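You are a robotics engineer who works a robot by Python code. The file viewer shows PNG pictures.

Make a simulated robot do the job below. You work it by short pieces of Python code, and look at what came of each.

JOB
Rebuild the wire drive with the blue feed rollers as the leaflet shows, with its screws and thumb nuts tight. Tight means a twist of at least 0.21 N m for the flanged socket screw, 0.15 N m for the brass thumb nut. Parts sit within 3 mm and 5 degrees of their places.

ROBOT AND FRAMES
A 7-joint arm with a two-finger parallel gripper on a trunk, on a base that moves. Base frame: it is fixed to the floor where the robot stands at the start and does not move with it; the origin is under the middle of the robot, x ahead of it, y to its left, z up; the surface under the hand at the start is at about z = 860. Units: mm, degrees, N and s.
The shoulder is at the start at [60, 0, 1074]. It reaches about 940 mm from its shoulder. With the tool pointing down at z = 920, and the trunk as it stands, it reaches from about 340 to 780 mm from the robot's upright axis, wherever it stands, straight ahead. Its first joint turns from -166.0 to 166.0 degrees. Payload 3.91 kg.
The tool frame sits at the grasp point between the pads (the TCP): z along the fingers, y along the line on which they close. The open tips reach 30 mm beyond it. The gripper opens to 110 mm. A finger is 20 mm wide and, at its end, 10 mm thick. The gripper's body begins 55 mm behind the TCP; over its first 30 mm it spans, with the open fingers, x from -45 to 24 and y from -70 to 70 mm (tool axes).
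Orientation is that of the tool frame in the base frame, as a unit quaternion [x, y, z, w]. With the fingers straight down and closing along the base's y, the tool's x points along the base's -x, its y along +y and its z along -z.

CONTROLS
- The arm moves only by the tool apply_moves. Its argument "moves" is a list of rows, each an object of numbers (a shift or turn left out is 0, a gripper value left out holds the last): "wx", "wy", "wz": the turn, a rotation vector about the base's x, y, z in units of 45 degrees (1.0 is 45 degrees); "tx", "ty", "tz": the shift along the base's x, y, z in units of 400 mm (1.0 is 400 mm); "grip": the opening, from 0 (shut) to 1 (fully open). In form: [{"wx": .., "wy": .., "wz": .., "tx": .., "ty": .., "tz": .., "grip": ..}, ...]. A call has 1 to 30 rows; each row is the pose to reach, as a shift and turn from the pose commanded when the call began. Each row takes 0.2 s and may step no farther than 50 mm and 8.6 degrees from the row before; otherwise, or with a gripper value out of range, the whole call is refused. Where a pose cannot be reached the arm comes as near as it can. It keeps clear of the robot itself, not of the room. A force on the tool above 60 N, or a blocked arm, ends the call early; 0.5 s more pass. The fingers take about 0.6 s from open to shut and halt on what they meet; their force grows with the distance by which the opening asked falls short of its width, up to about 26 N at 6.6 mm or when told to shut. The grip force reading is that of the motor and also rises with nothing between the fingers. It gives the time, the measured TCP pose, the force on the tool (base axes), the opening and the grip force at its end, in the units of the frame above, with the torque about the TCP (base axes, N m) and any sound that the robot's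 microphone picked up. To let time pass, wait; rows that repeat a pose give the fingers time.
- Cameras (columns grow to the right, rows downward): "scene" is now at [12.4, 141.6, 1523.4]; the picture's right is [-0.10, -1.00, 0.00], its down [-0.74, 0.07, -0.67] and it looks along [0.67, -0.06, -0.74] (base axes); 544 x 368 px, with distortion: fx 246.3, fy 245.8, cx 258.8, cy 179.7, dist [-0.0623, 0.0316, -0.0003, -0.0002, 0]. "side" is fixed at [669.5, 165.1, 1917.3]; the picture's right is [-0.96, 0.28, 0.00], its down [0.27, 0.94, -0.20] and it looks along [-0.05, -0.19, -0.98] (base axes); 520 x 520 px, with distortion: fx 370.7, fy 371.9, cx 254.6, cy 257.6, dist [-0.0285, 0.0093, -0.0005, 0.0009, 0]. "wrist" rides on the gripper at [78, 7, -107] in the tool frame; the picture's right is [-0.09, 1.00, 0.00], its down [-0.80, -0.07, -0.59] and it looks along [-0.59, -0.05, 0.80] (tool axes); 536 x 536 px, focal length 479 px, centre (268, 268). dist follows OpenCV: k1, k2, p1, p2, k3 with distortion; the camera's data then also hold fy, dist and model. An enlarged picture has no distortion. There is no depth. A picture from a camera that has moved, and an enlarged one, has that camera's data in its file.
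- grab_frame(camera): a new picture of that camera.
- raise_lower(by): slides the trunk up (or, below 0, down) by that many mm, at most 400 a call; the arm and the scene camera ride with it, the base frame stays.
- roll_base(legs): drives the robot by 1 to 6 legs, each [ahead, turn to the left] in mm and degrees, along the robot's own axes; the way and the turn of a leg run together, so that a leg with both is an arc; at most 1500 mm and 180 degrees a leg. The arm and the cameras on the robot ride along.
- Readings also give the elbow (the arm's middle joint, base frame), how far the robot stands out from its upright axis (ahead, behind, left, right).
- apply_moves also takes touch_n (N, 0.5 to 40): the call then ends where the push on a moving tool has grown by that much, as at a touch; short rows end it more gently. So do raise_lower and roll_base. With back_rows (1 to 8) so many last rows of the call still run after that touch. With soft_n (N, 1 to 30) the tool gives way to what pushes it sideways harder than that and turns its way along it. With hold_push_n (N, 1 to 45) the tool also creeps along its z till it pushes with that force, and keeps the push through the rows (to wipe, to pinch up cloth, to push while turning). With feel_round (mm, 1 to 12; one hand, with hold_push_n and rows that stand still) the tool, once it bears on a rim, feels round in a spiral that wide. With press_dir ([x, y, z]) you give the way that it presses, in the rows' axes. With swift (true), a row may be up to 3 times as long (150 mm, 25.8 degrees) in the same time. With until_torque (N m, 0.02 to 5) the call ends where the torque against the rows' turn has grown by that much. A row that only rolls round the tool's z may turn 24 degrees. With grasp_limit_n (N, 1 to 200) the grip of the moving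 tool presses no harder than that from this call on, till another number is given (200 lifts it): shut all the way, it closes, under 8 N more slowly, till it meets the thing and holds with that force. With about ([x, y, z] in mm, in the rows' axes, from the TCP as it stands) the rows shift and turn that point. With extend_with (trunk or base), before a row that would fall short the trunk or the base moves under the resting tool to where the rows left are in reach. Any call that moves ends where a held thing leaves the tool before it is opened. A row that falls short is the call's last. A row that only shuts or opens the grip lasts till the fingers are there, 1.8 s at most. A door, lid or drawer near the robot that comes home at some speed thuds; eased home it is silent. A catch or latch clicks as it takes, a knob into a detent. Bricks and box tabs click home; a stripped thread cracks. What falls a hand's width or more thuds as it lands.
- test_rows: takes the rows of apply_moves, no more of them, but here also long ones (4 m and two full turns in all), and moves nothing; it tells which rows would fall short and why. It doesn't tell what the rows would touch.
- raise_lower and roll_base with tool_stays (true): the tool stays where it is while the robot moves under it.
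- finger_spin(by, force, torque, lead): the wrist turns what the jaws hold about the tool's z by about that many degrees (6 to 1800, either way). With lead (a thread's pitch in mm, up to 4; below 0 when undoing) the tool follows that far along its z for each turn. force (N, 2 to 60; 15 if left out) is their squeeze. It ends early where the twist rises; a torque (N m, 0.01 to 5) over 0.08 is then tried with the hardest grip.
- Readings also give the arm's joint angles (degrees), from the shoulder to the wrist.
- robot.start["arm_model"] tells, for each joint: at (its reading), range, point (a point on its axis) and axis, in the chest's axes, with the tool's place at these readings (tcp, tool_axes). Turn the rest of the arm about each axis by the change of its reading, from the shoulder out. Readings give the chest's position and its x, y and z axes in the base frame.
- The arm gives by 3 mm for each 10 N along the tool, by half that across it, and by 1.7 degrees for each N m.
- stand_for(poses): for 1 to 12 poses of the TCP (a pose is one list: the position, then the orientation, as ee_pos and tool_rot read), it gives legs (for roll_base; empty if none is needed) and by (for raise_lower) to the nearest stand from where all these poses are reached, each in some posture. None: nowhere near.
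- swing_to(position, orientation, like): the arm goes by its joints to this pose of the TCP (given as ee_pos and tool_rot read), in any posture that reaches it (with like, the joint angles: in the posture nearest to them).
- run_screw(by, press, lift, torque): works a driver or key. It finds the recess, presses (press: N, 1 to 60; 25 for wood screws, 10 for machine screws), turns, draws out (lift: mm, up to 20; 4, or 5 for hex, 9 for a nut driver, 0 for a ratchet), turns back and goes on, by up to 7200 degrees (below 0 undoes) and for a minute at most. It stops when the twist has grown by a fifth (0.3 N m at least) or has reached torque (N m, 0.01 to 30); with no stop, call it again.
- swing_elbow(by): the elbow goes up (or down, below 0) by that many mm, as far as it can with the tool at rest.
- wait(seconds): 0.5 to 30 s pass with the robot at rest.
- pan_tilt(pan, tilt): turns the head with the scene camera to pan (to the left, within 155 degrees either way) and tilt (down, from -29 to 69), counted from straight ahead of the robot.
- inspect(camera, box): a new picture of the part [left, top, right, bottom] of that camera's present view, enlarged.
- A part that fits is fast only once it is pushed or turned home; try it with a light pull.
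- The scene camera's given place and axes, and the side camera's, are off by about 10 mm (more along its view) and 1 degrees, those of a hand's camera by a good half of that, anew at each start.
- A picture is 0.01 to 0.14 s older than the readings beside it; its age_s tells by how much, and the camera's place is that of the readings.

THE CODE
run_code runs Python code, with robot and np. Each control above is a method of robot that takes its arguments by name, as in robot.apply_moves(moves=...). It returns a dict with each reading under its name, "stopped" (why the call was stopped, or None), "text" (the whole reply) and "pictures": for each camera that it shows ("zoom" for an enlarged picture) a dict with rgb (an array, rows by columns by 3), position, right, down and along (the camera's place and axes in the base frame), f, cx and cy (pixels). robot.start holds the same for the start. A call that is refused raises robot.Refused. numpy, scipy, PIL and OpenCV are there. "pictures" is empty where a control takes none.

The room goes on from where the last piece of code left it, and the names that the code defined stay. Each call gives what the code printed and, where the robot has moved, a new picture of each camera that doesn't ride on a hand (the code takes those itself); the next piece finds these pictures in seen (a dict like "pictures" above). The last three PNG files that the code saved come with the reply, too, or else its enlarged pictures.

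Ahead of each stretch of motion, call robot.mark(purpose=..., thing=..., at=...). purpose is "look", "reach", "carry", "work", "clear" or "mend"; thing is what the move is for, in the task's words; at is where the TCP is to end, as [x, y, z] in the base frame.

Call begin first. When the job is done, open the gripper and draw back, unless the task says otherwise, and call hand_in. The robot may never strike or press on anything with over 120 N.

Request:
begin()

```text
The code runs in /workdir/runs/start0.
t: 0.0
ee_pos: [411.8, -17.3, 1148.8]
tool_rot: [-0.001, 1.0, -0.001, 0.0]
wrist_force: [0.1, -1.3, -0.1]
ft_torque: [0.0, 0.01, -0.01]
width: 109.8
gripper_force: 0.1
joint angles: [0.5, -3.4, -2.1, 116.5, -0.1, 66.9, -2.6]
elbow: [73.2, -0.5, 1456.7]
trunk travel left (down, up): [-519.0, 91.0]
robot x, y, heading: [-2.8, 0.1, 0.2]
stands out: [456.0, 250.0, 258.0, 258.0]
chest position: [1.5, -0.6, 1074.7]
chest axes: [[1.0, 0.0, 0.0], [0.0, 1.0, -0.0001], [0.0, 0.0001, 1.0]]
head pan, tilt: [-5.5, 47.6]
at 0 s; pictures: scene, side
```

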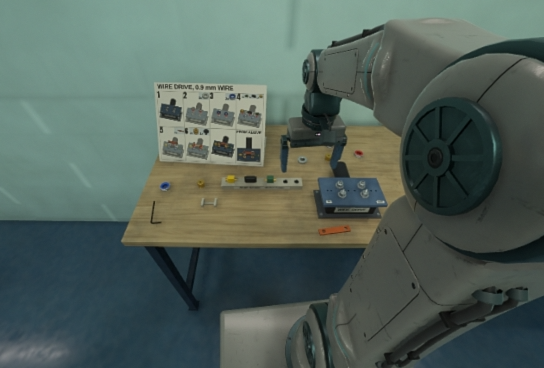

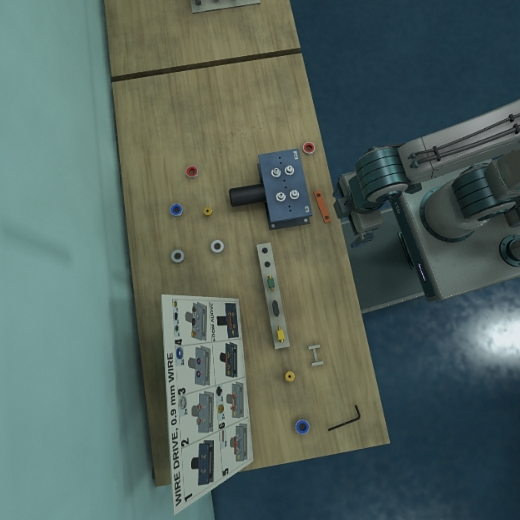

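```python
from PIL import Image
import cv2
def save(p,name):
    Image.fromarray(p['rgb']).save(name)
r=robot.inspect(camera='scene',box=[150,78,272,168])
print(r.keys()); z=r['pictures']['zoom']; print(z['rgb'].shape,{k:v for k,v in z.items() if k!='rgb'})
save(z,'a.png')
r=robot.inspect(camera='scene',box=[152,88,212,128]);save(r['pictures']['zoom'],'b.png')
r=robot.inspect(camera='scene',box=[207,88,267,128]);save(r['pictures']['zoom'],'c.png')
print(robot.start.keys()); print(robot.start['arm_model'])
```

```text
dict_keys(['stopped', 'text', '4.03 times; it has an f, cx and cy of its own', 'pictures'])
(371, 544, 3) {'position': array([  12.4,  141.6, 1523.4]), 'right': array([-9.500e-02, -9.955e-01,  1.000e-04]), 'down': array([-0.7354,  0.0702, -0.674 ]), 'along': array([ 0.6709, -0.0641, -0.7388]), 'f': 992.4, 'cx': 468.3, 'cy': 418.3, 'age_s': 0.084}
dict_keys(['stopped', 'text', 't', 'ee_pos', 'tool_rot', 'wrist_force', 'ft_torque', 'width', 'gripper_force', 'joint angles', 'elbow', 'trunk travel left (down, up)', 'robot x, y, heading', 'stands out', 'chest position', 'chest axes', 'head pan, tilt', 'pictures', 'arm_model'])
{'at': [0.55, -3.42, -2.09, 116.52, -0.14, 66.9, -2.58], 'range': [[-164.0, 164.0], [-84.0, 118.0], [-147.0, 147.0], [2.0, 147.0], [-164.0, 164.0], [-115.0, 115.0], [-172.0, 172.0]], 'point': [[60.0, -0.1, -159.9], [60.0, -0.1, 0.1], [53.2, 0.0, 113.9], [75.0, -1.6, 381.6], [192.7, -7.0, 372.5], [411.4, -16.9, 279.1], [411.4, -16.9, 209.1]], 'axis': [[0.0, 0.0001, -1.0], [0.0095, 1.0, 0.0001], [-0.0596, 0.0005, 0.9982], [0.0459, 0.9989, 0.0022], [0.9189, -0.0414, -0.3923], [0.045, 0.999, 0.0], [-0.0001, 0.0, -1.0]], 'slides': [False, False, False, False, False, False, False], 'tcp': [411.4, -16.9, 74.1], 'tool_axes': [[-1.0, -0.0001, 0.0001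], [-0.0001, 1.0, 0.0], [-0.0001, 0.0, -1.0]]}
at 0 s; pictures: a.png, b.png, c.png
```

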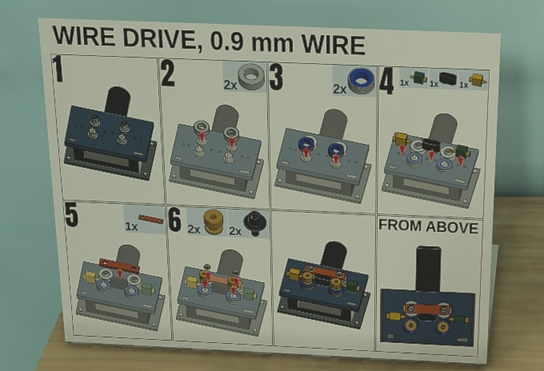

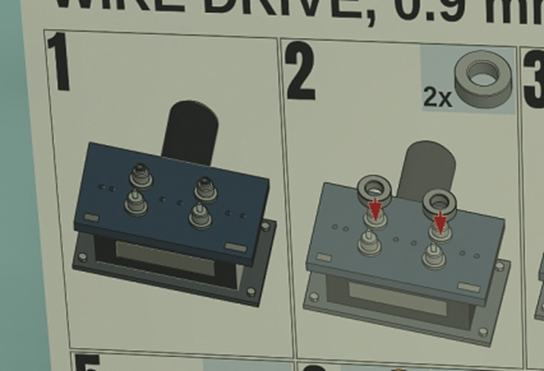

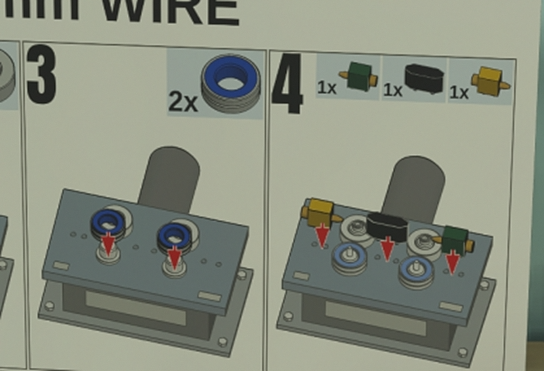

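```python
def zoom(cam,box,name=None,up=1):
    z=robot.inspect(camera=cam,box=list(box))['pictures']['zoom']
    if name:
        im=Image.fromarray(z['rgb'])
        if up!=1: im=im.resize((int(im.width*up),int(im.height*up)),Image.LANCZOS)
        im.save(name)
    return z
zoom('scene',[158,126,214,164],'a.png',1.7)
zoom('scene',[205,128,245,162],'b.png',1.7)
zoom('scene',[230,131,268,166],'c.png',1.7);
```

```text
at 0 s; pictures: a.png, b.png, c.png
```

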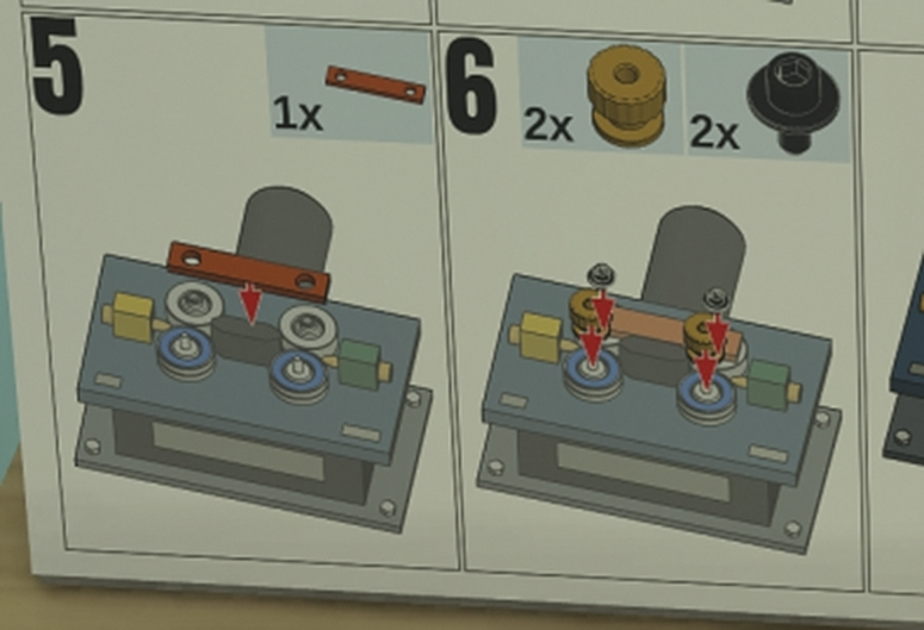

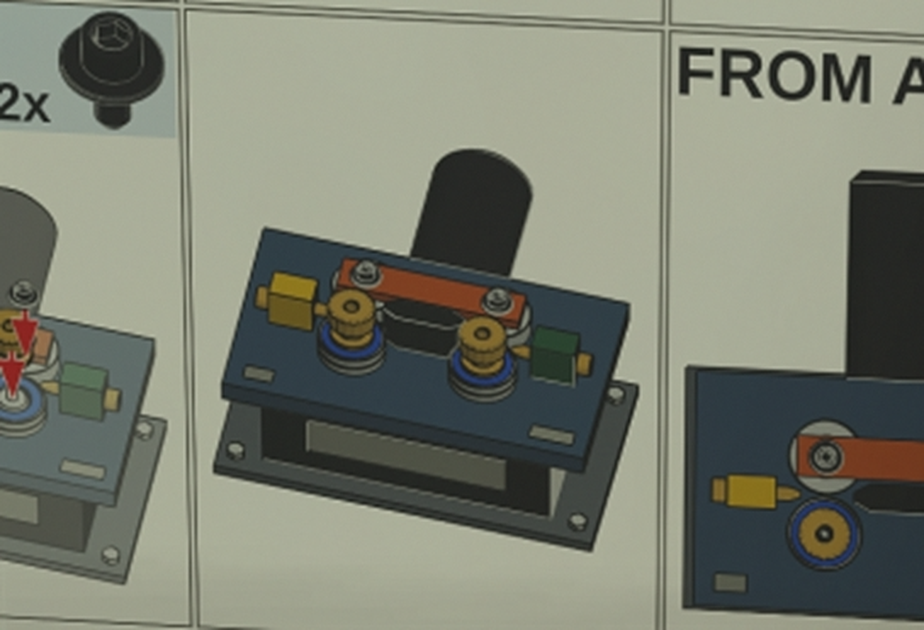

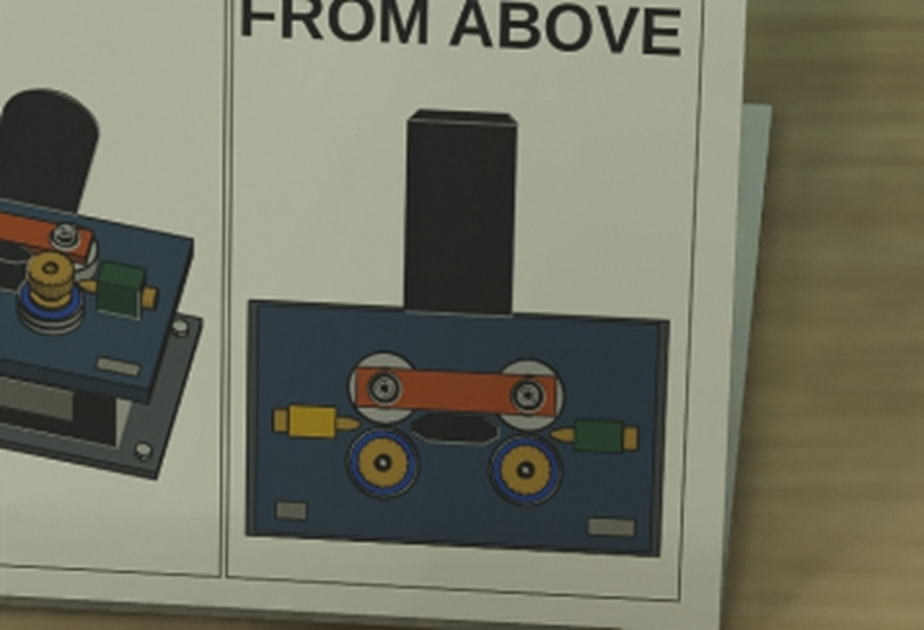

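```python
zoom('scene',[305,160,395,240],'a.png',1.7)
zoom('scene',[215,160,310,200],'b.png',1.7)
zoom('scene',[140,170,230,230],'c.png',1.7);
```

```text
at 0 s; pictures: a.png, b.png, c.png
```

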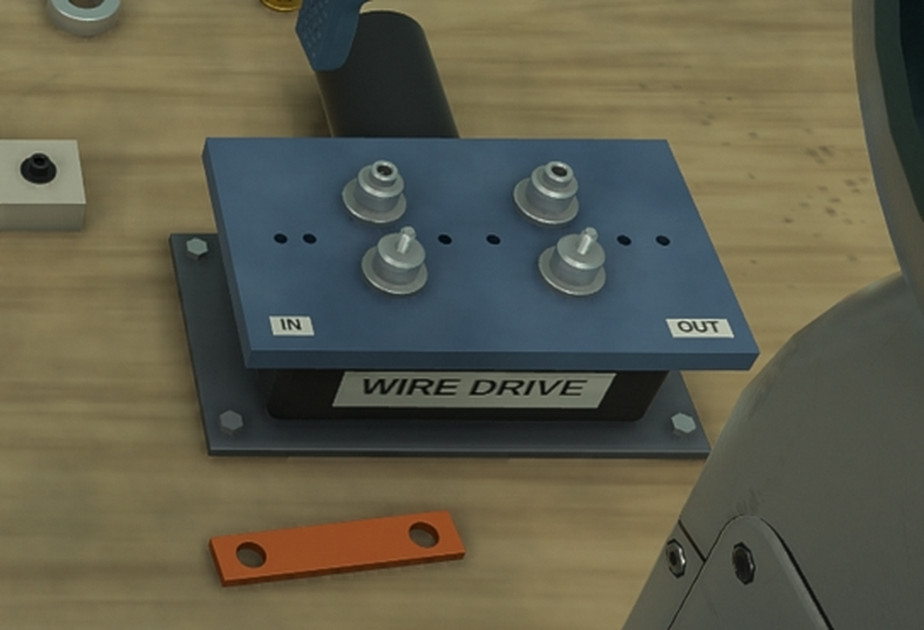

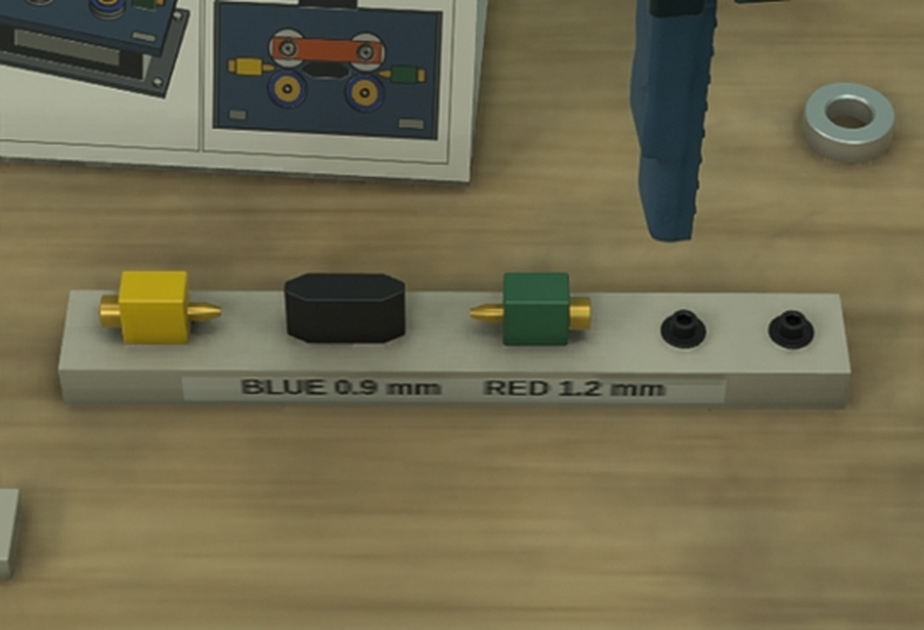

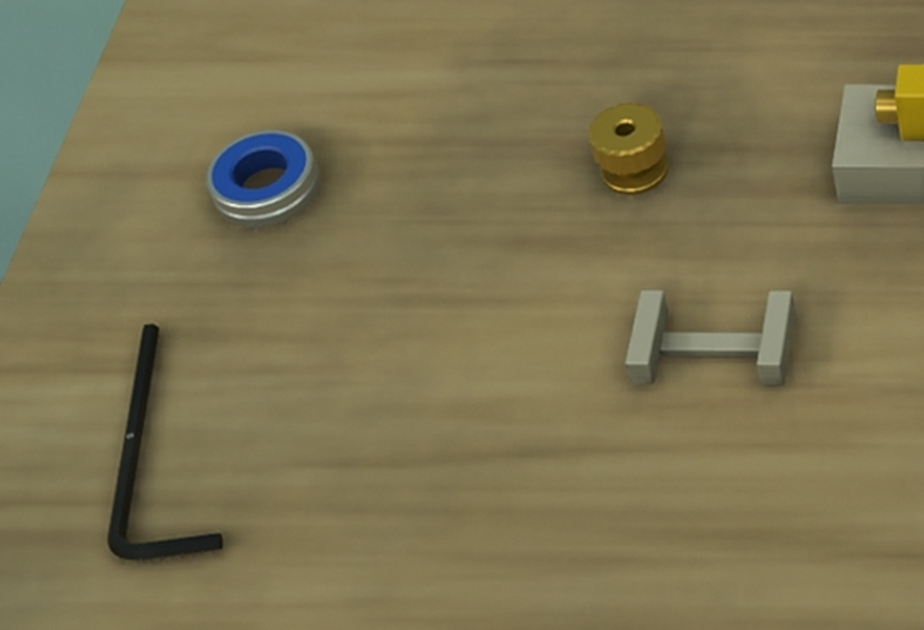

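```python
zoom('side',[245,140,335,230],'a.png',1.7)
zoom('side',[220,240,335,355],'b.png',1.7)
zoom('side',[150,160,260,270],'c.png',1.7);
```

```text
at 0 s; pictures: a.png, b.png, c.png
```

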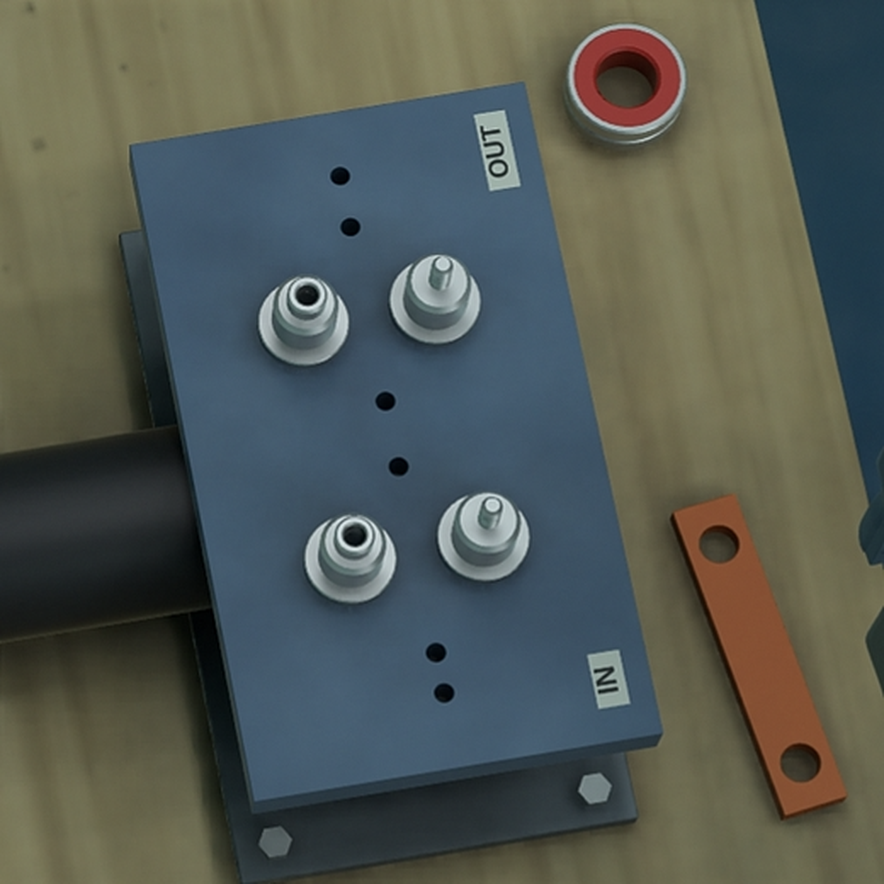

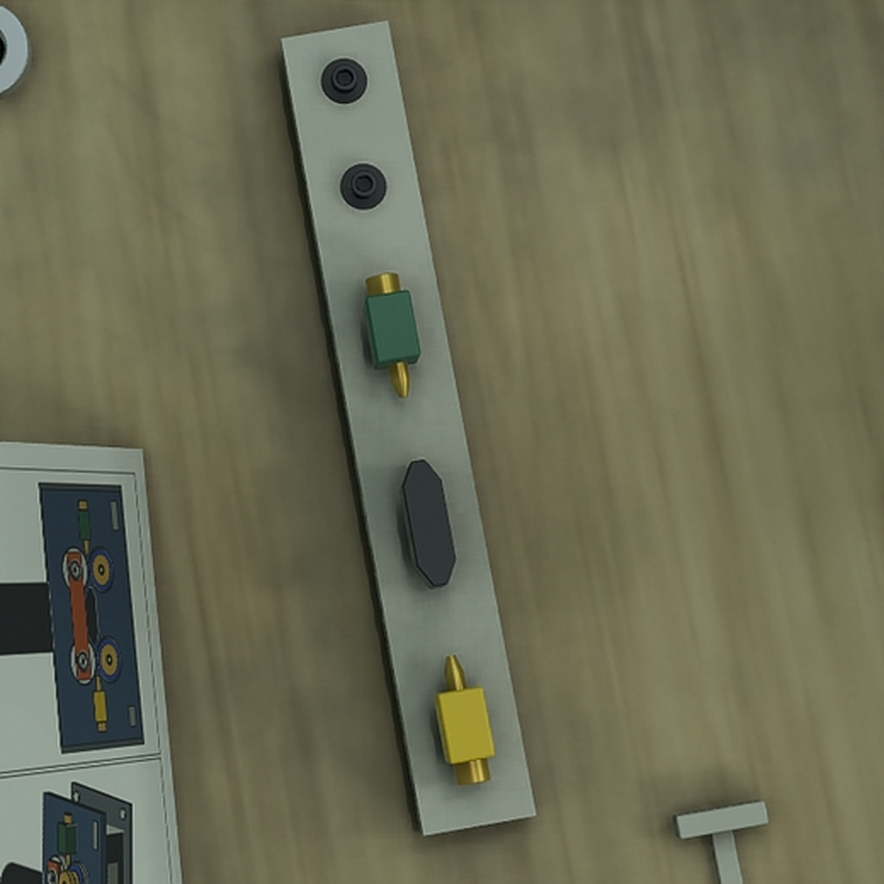

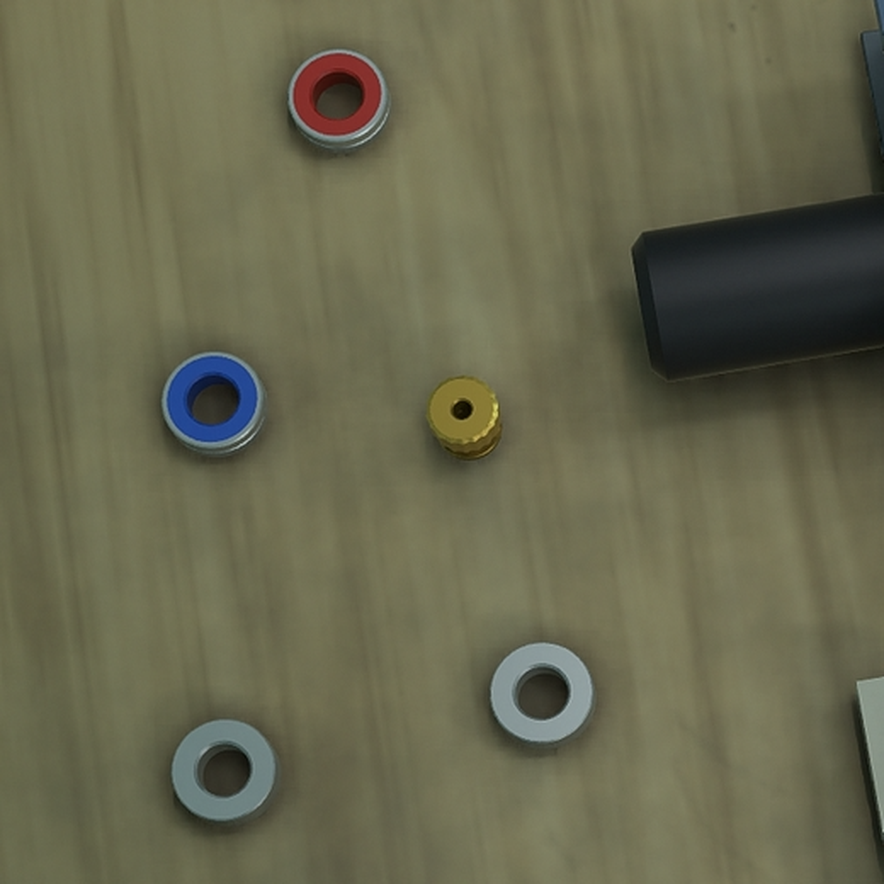

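```python
zoom('side',[275,335,375,440],'a.png',1.7)
zoom('side',[170,0,280,80],'b.png',1.3)
w=robot.grab_frame(camera='wrist'); save(w['pictures']['wrist'],'c.png'); print({k:v for k,v in w['pictures']['wrist'].items() if k!='rgb'})
print({k:v for k,v in robot.start['pictures']['side'].items() if k!='rgb'})
```

```text
{'position': array([ 334.9,  -10.6, 1255.4]), 'right': array([ 0.089,  0.996, -0.001]), 'down': array([ 0.801 , -0.071 ,  0.5945]), 'along': array([ 0.5921, -0.0537, -0.8041]), 'f': 478.9, 'cx': 268.0, 'cy': 268.0, 'age_s': 0.078}
{'position': array([ 669.5,  165.1, 1917.3]), 'right': array([-0.9609,  0.2767,  0.    ]), 'down': array([ 0.2713,  0.9419, -0.198 ]), 'along': array([-0.0548, -0.1903, -0.9802]), 'f': 370.7, 'cx': 254.6, 'cy': 257.6, 'fy': 371.9, 'dist': array([-0.0285,  0.0093, -0.0005,  0.0009,  0.    ]), 'model': 'radial', 'age_s': 0.082}
at 0 s; pictures: a.png, b.png, c.png
```

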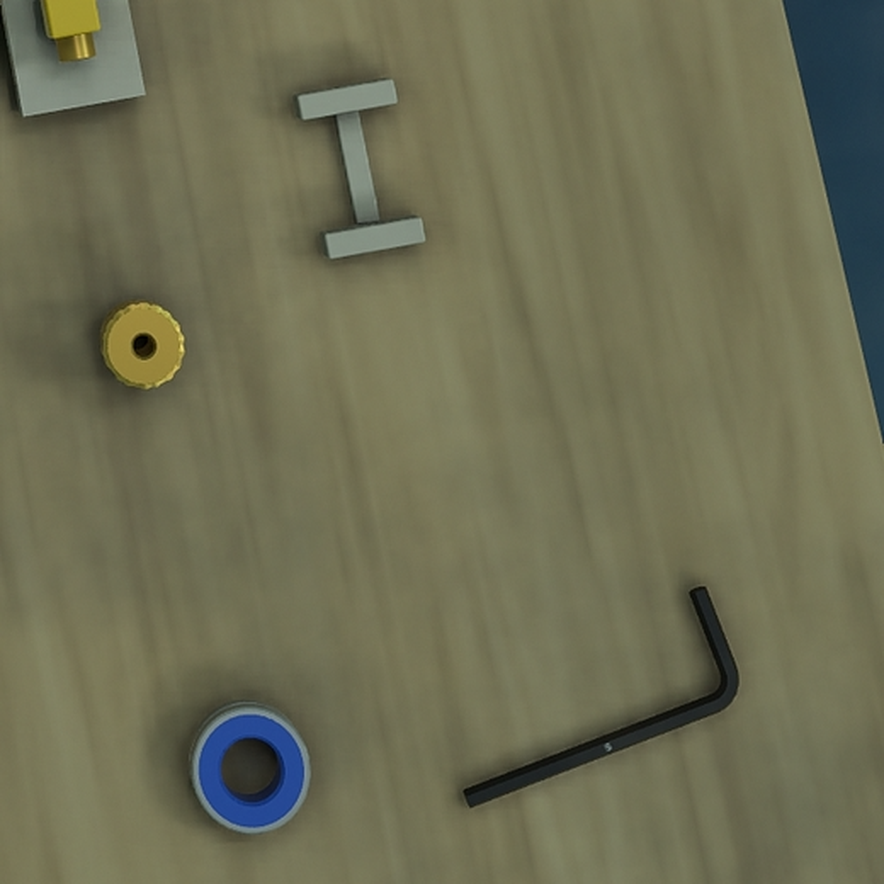

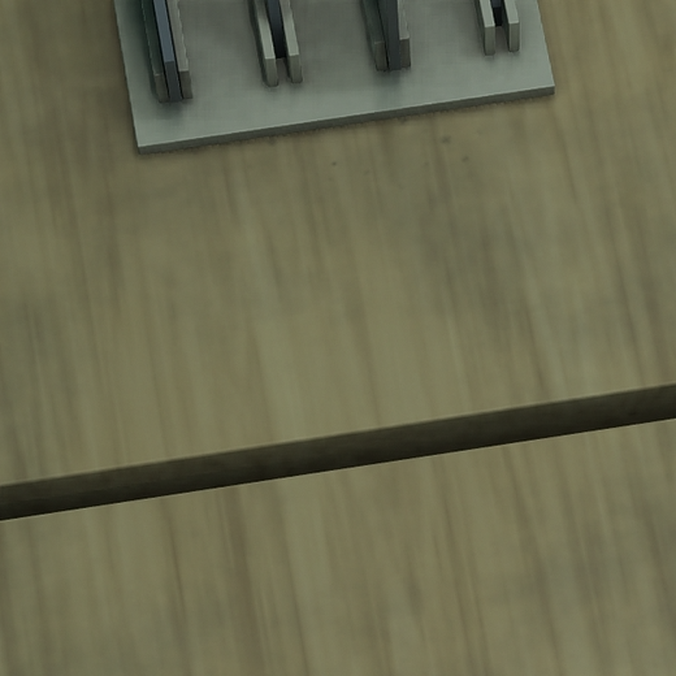

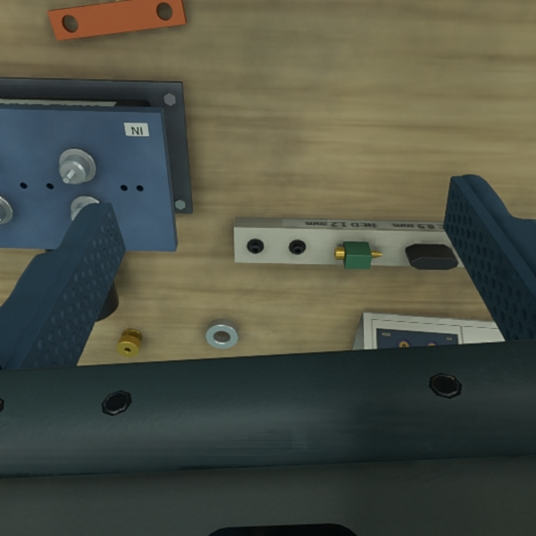

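```python
from scipy.spatial.transform import Rotation as Rot
np.set_printoptions(precision=2,suppress=True,linewidth=160)
def camR(p):
    M=np.array([p['right'],p['down'],p['along']]).T
    U,_,Vt=np.linalg.svd(M); return U@Vt
def nrm(p,u,v):
    if 'dist' in p:
        K=np.array([[p['f'],0,p['cx']],[0,p.get('fy',p['f']),p['cy']],[0,0,1.]])
        return cv2.undistortPoints(np.array([[[u,v]]],float),K,np.array(p['dist'],float))[0,0]
    return np.array([(u-p['cx'])/p['f'],(v-p['cy'])/p['f']])
def ray(p,u,v):
    x,y=nrm(p,u,v); d=camR(p)@np.array([x,y,1]); return np.array(p['position'],float),d/np.linalg.norm(d)
def onz(p,u,v,z):
    o,d=ray(p,u,v); return o+d*(z-o[2])/d[2]
def tri(rs):
    A=np.zeros((3,3));b=np.zeros(3)
    for o,d in rs:
        P=np.eye(3)-np.outer(d,d);A+=P;b+=P@o
    X=np.linalg.solve(A,b)
    return X,[np.linalg.norm(np.cross(X-o,d)) for o,d in rs]
S0=robot.start['pictures']['scene'];D0=robot.start['pictures']['side'];W0=w['pictures']['wrist']
for n,a,b in [('grey1',(302,159),(217.5,246)),('blueL',(165.5,185.5),(302.5,426)),('nutL',(200,182),(290,376.5)),('postRL',(340,181.5),(280.5,195.5)),('bar',(334,230),(322,207)),('yellow',(231,177),(281,335)),('scr2',(297,181),(265,250))]:
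    print(n,tri([ray(S0,*a),ray(D0,*b)]))
for n,b in [('grey2',(177.5,256)),('blue2',(176,209.5)),('nut2',(207.5,211)),('red1',(192,171)),('red2',(308.5,148)),('rack',(225,8)),('key',(345,422)),('corner',(389,443)),('edge',(301,53))]:
    print(n,onz(D0,*b,865))
zoom('side',[190,0,260,30],'a.png',1.7)
zoom('scene',[233,90,268,106],'b.png',1.7)
zoom('scene',[236,104,264,124],'c.png',1.7);
```

```text
grey1 (array([705.46, -98.9 , 864.13]), [np.float64(3.39981848882836), np.float64(3.399818488828208)])
blueL (array([615.83, 427.72, 863.54]), [np.float64(7.844442779519376), np.float64(7.844442779519401)])
nutL (array([610.34, 298.66, 874.76]), [np.float64(4.633043240037789), np.float64(4.633043240037926)])
postRL (array([ 499.92, -165.4 ,  952.06]), [np.float64(3.9209025709616077), np.float64(3.9209025709617125)])
bar (array([ 377.22, -126.62,  869.83]), [np.float64(2.899386611203729), np.float64(2.8993866112039357)])
yellow (array([603.01, 186.59, 897.07]), [np.float64(4.253988660329903), np.float64(4.253988660329823)])
scr2 (array([576.92, -48.24, 881.02]), [np.float64(0.842913920480644), np.float64(0.8429139204805594)])
grey2 [ 824.51 -105.66  865.  ]
blue2 [ 795.47 -244.04  865.  ]
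nut2 [ 706.32 -213.38  865.  ]
red1 [ 719.79 -349.75  865.  ]
red2 [ 355.67 -323.75  865.  ]
rack [ 469.47 -894.22  865.  ]
key [502.32 457.56 865.  ]
corner [406.78 540.42 865.  ]
edge [ 275.39 -653.79  865.  ]
at 0 s; pictures: a.png, b.png, c.png
```

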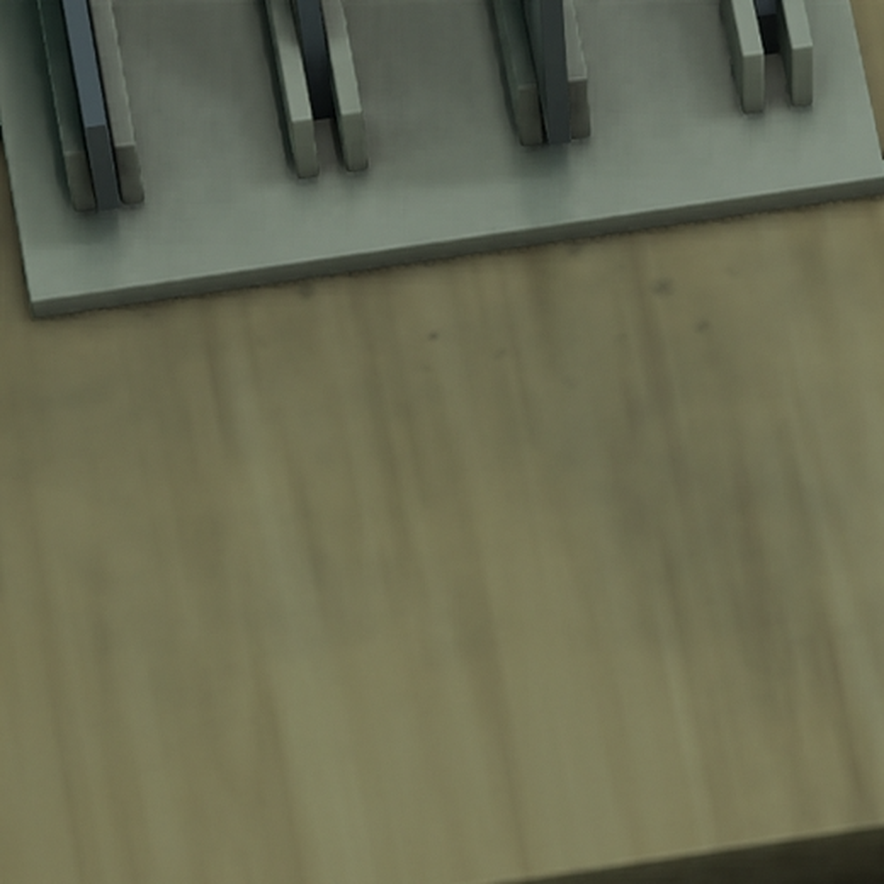

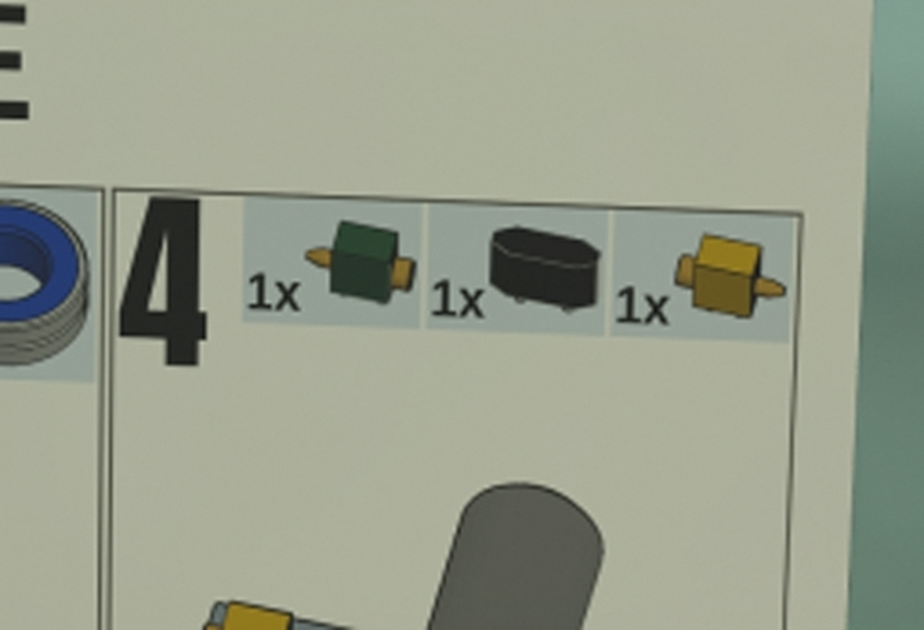

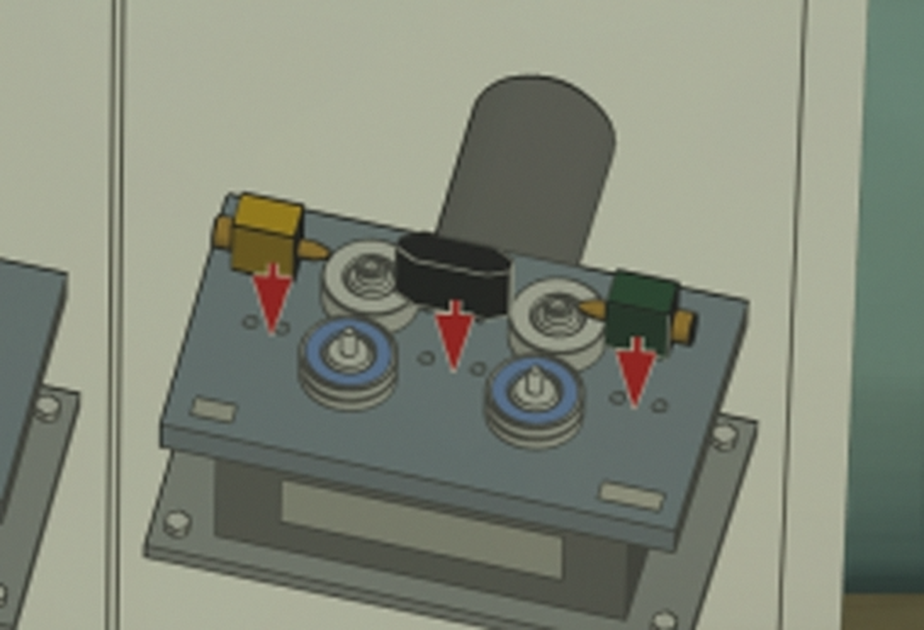

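```python
import time,pickle
def mosaic(cam,box,s):
    base=robot.grab_frame(camera=cam)['pictures'][cam]
    H,W=base['rgb'].shape[:2]
    f=base['f']*s
    l,t,r,b=box
    out=np.zeros((int((b-t)*s),int((r-l)*s),3),np.float32); wt=np.zeros(out.shape[:2],np.float32)
    cx=(base['cx']-l)*s; cy=(base['cy']-t)*s
    tw,th=W/s,H/s
    nx=max(1,int(np.ceil((r-l-tw)/(tw*0.9)-1e-6))+1); ny=max(1,int(np.ceil((b-t-th)/(th*0.9)-1e-6))+1)
    for x0 in np.linspace(l,max(l,r-tw),nx):
        for y0 in np.linspace(t,max(t,b-th),ny):
            x1=min(x0,W-tw);y1=min(y0,H-th)
            z=robot.inspect(camera=cam,box=[int(round(x1)),int(round(y1)),int(round(x1+tw)),int(round(y1+th))])['pictures']['zoom']
            k=f/z['f']
            M=np.array([[k,0,cx-0.5-k*(z['cx']-0.5)],[0,k,cy-0.5-k*(z['cy']-0.5)]])
            im=cv2.warpAffine(z['rgb'].astype(np.float32),M,out.shape[1::-1],flags=cv2.INTER_CUBIC,borderMode=cv2.BORDER_REPLICATE)
            m=cv2.warpAffine(np.ones(z['rgb'].shape[:2],np.float32),M,out.shape[1::-1],flags=cv2.INTER_NEAREST)
            out+=im*m[...,None];wt+=m
    out/=np.maximum(wt,1e-6)[...,None]
    return dict(rgb=np.clip(out,0,255).astype(np.uint8),position=base['position'],right=base['right'],down=base['down'],along=base['along'],f=f,cx=cx-0.5,cy=cy-0.5,cam=cam)
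t0=time.time()
V={}
V['S0']=mosaic('scene',[135,130,405,250],6)
V['D0']=mosaic('side',[160,135,375,445],6)
V['W0']=mosaic('wrist',[0,0,536,380],4)
print(time.time()-t0)
for k in V: save(V[k],k+'.png'); print(V[k]['rgb'].shape)
```

```text
32.595701694488525
(720, 1620, 3)
(1860, 1290, 3)
(1520, 2144, 3)
at 0 s; pictures: S0.png, D0.png
```

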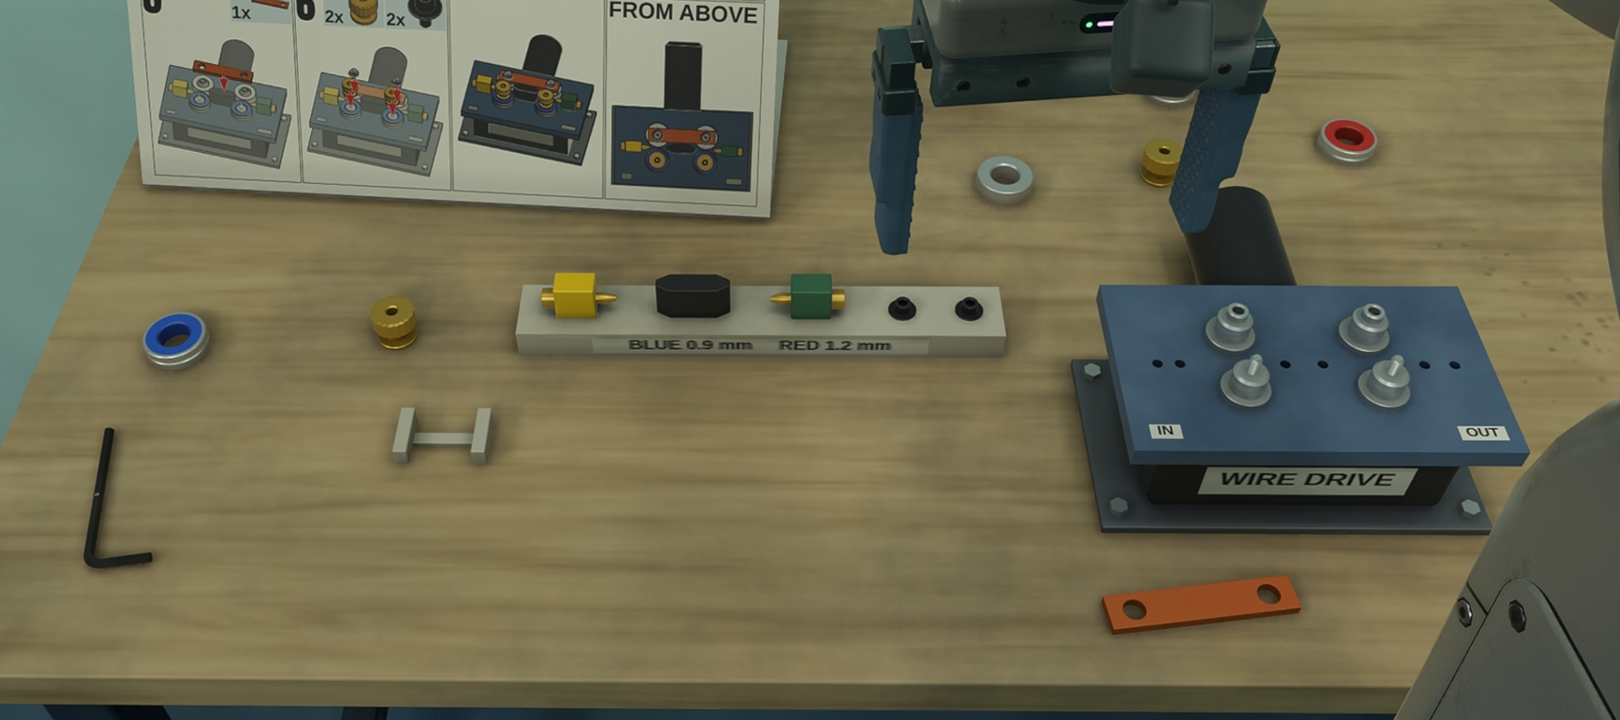

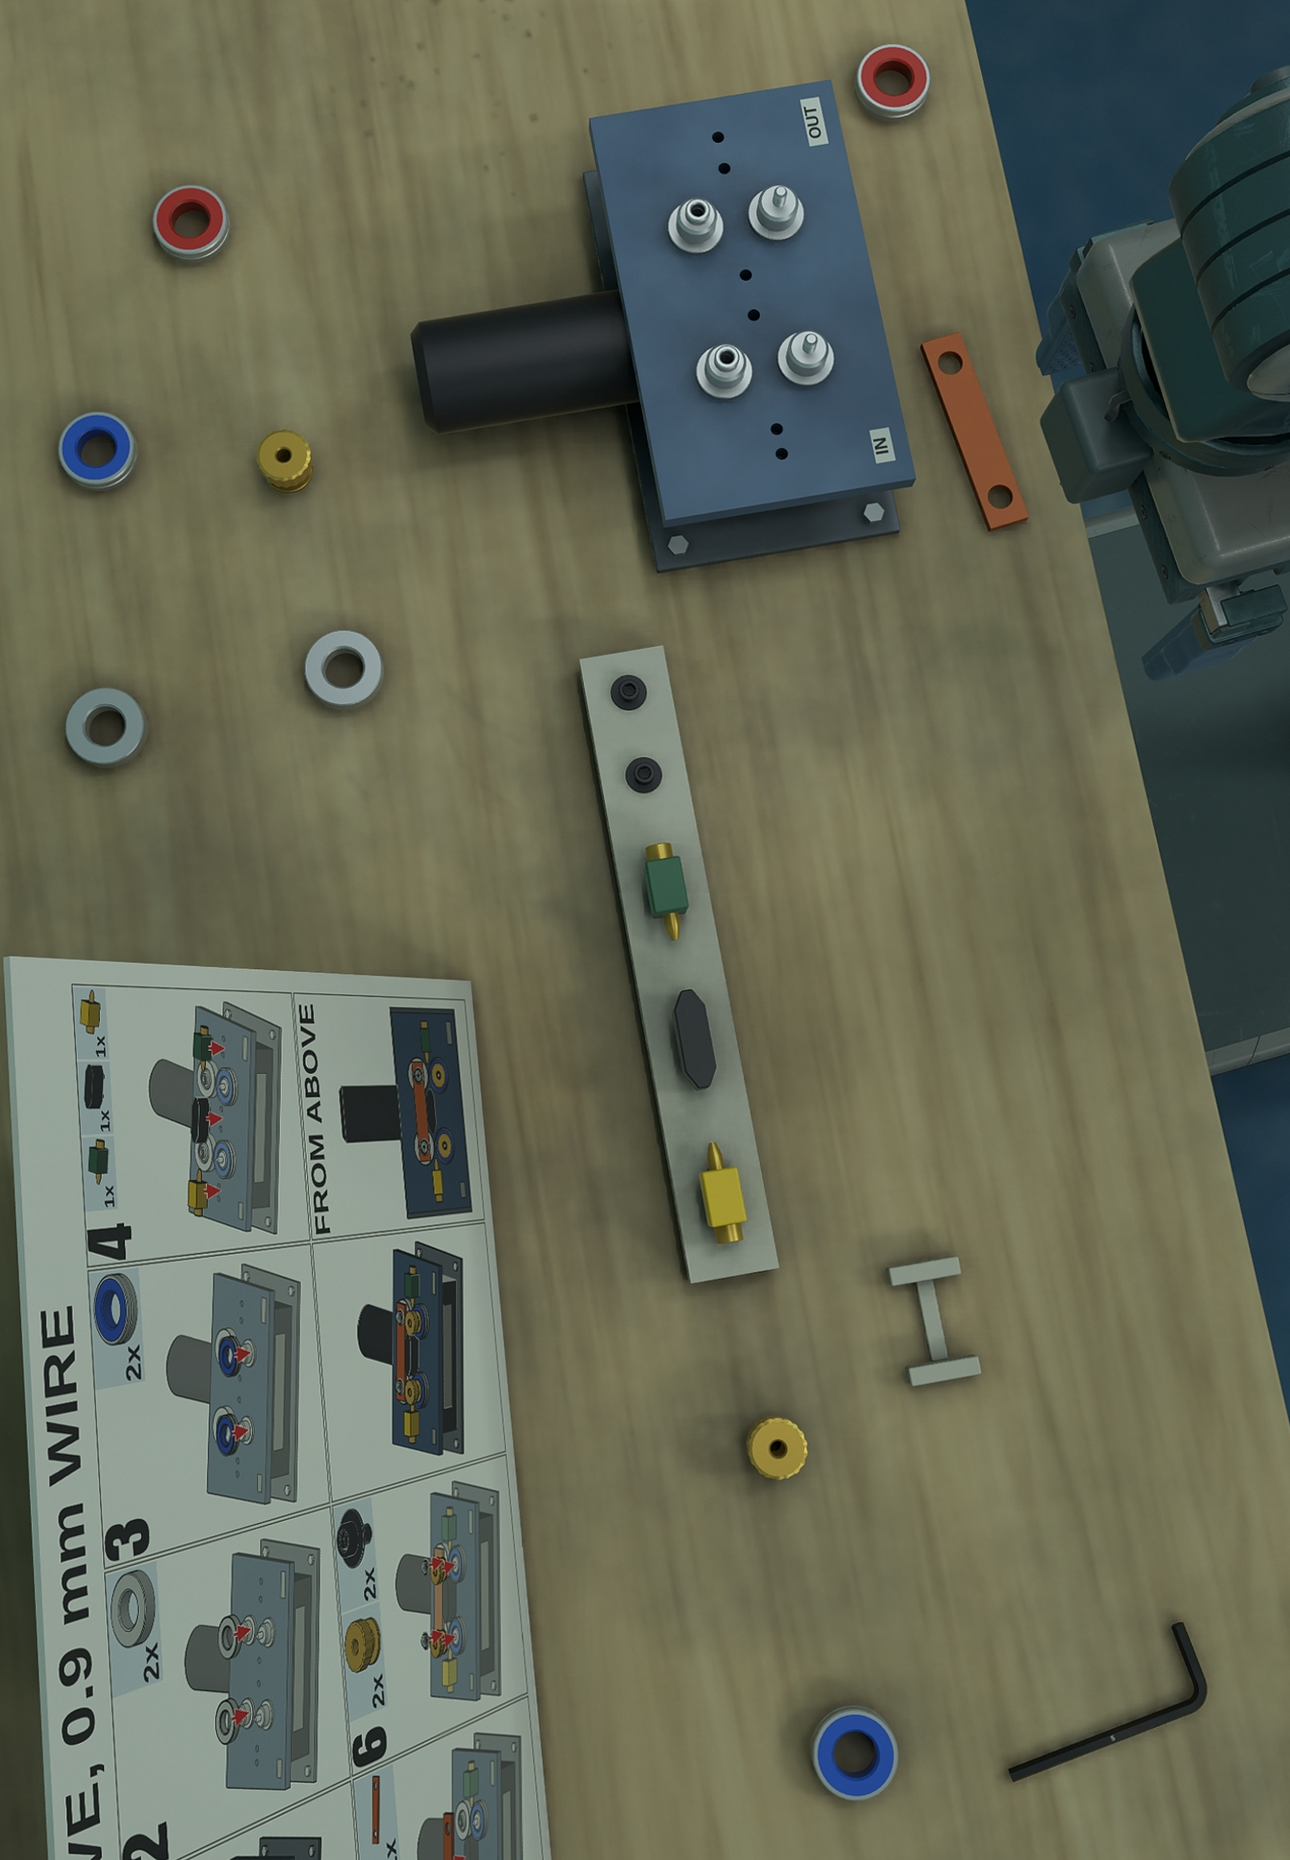

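```python
Image.fromarray(V['W0']['rgb'][:,:1100]).save('a.png')
Image.fromarray(V['W0']['rgb'][600:,1000:]).save('b.png')
```

```text
at 0 s; pictures: a.png, b.png
```

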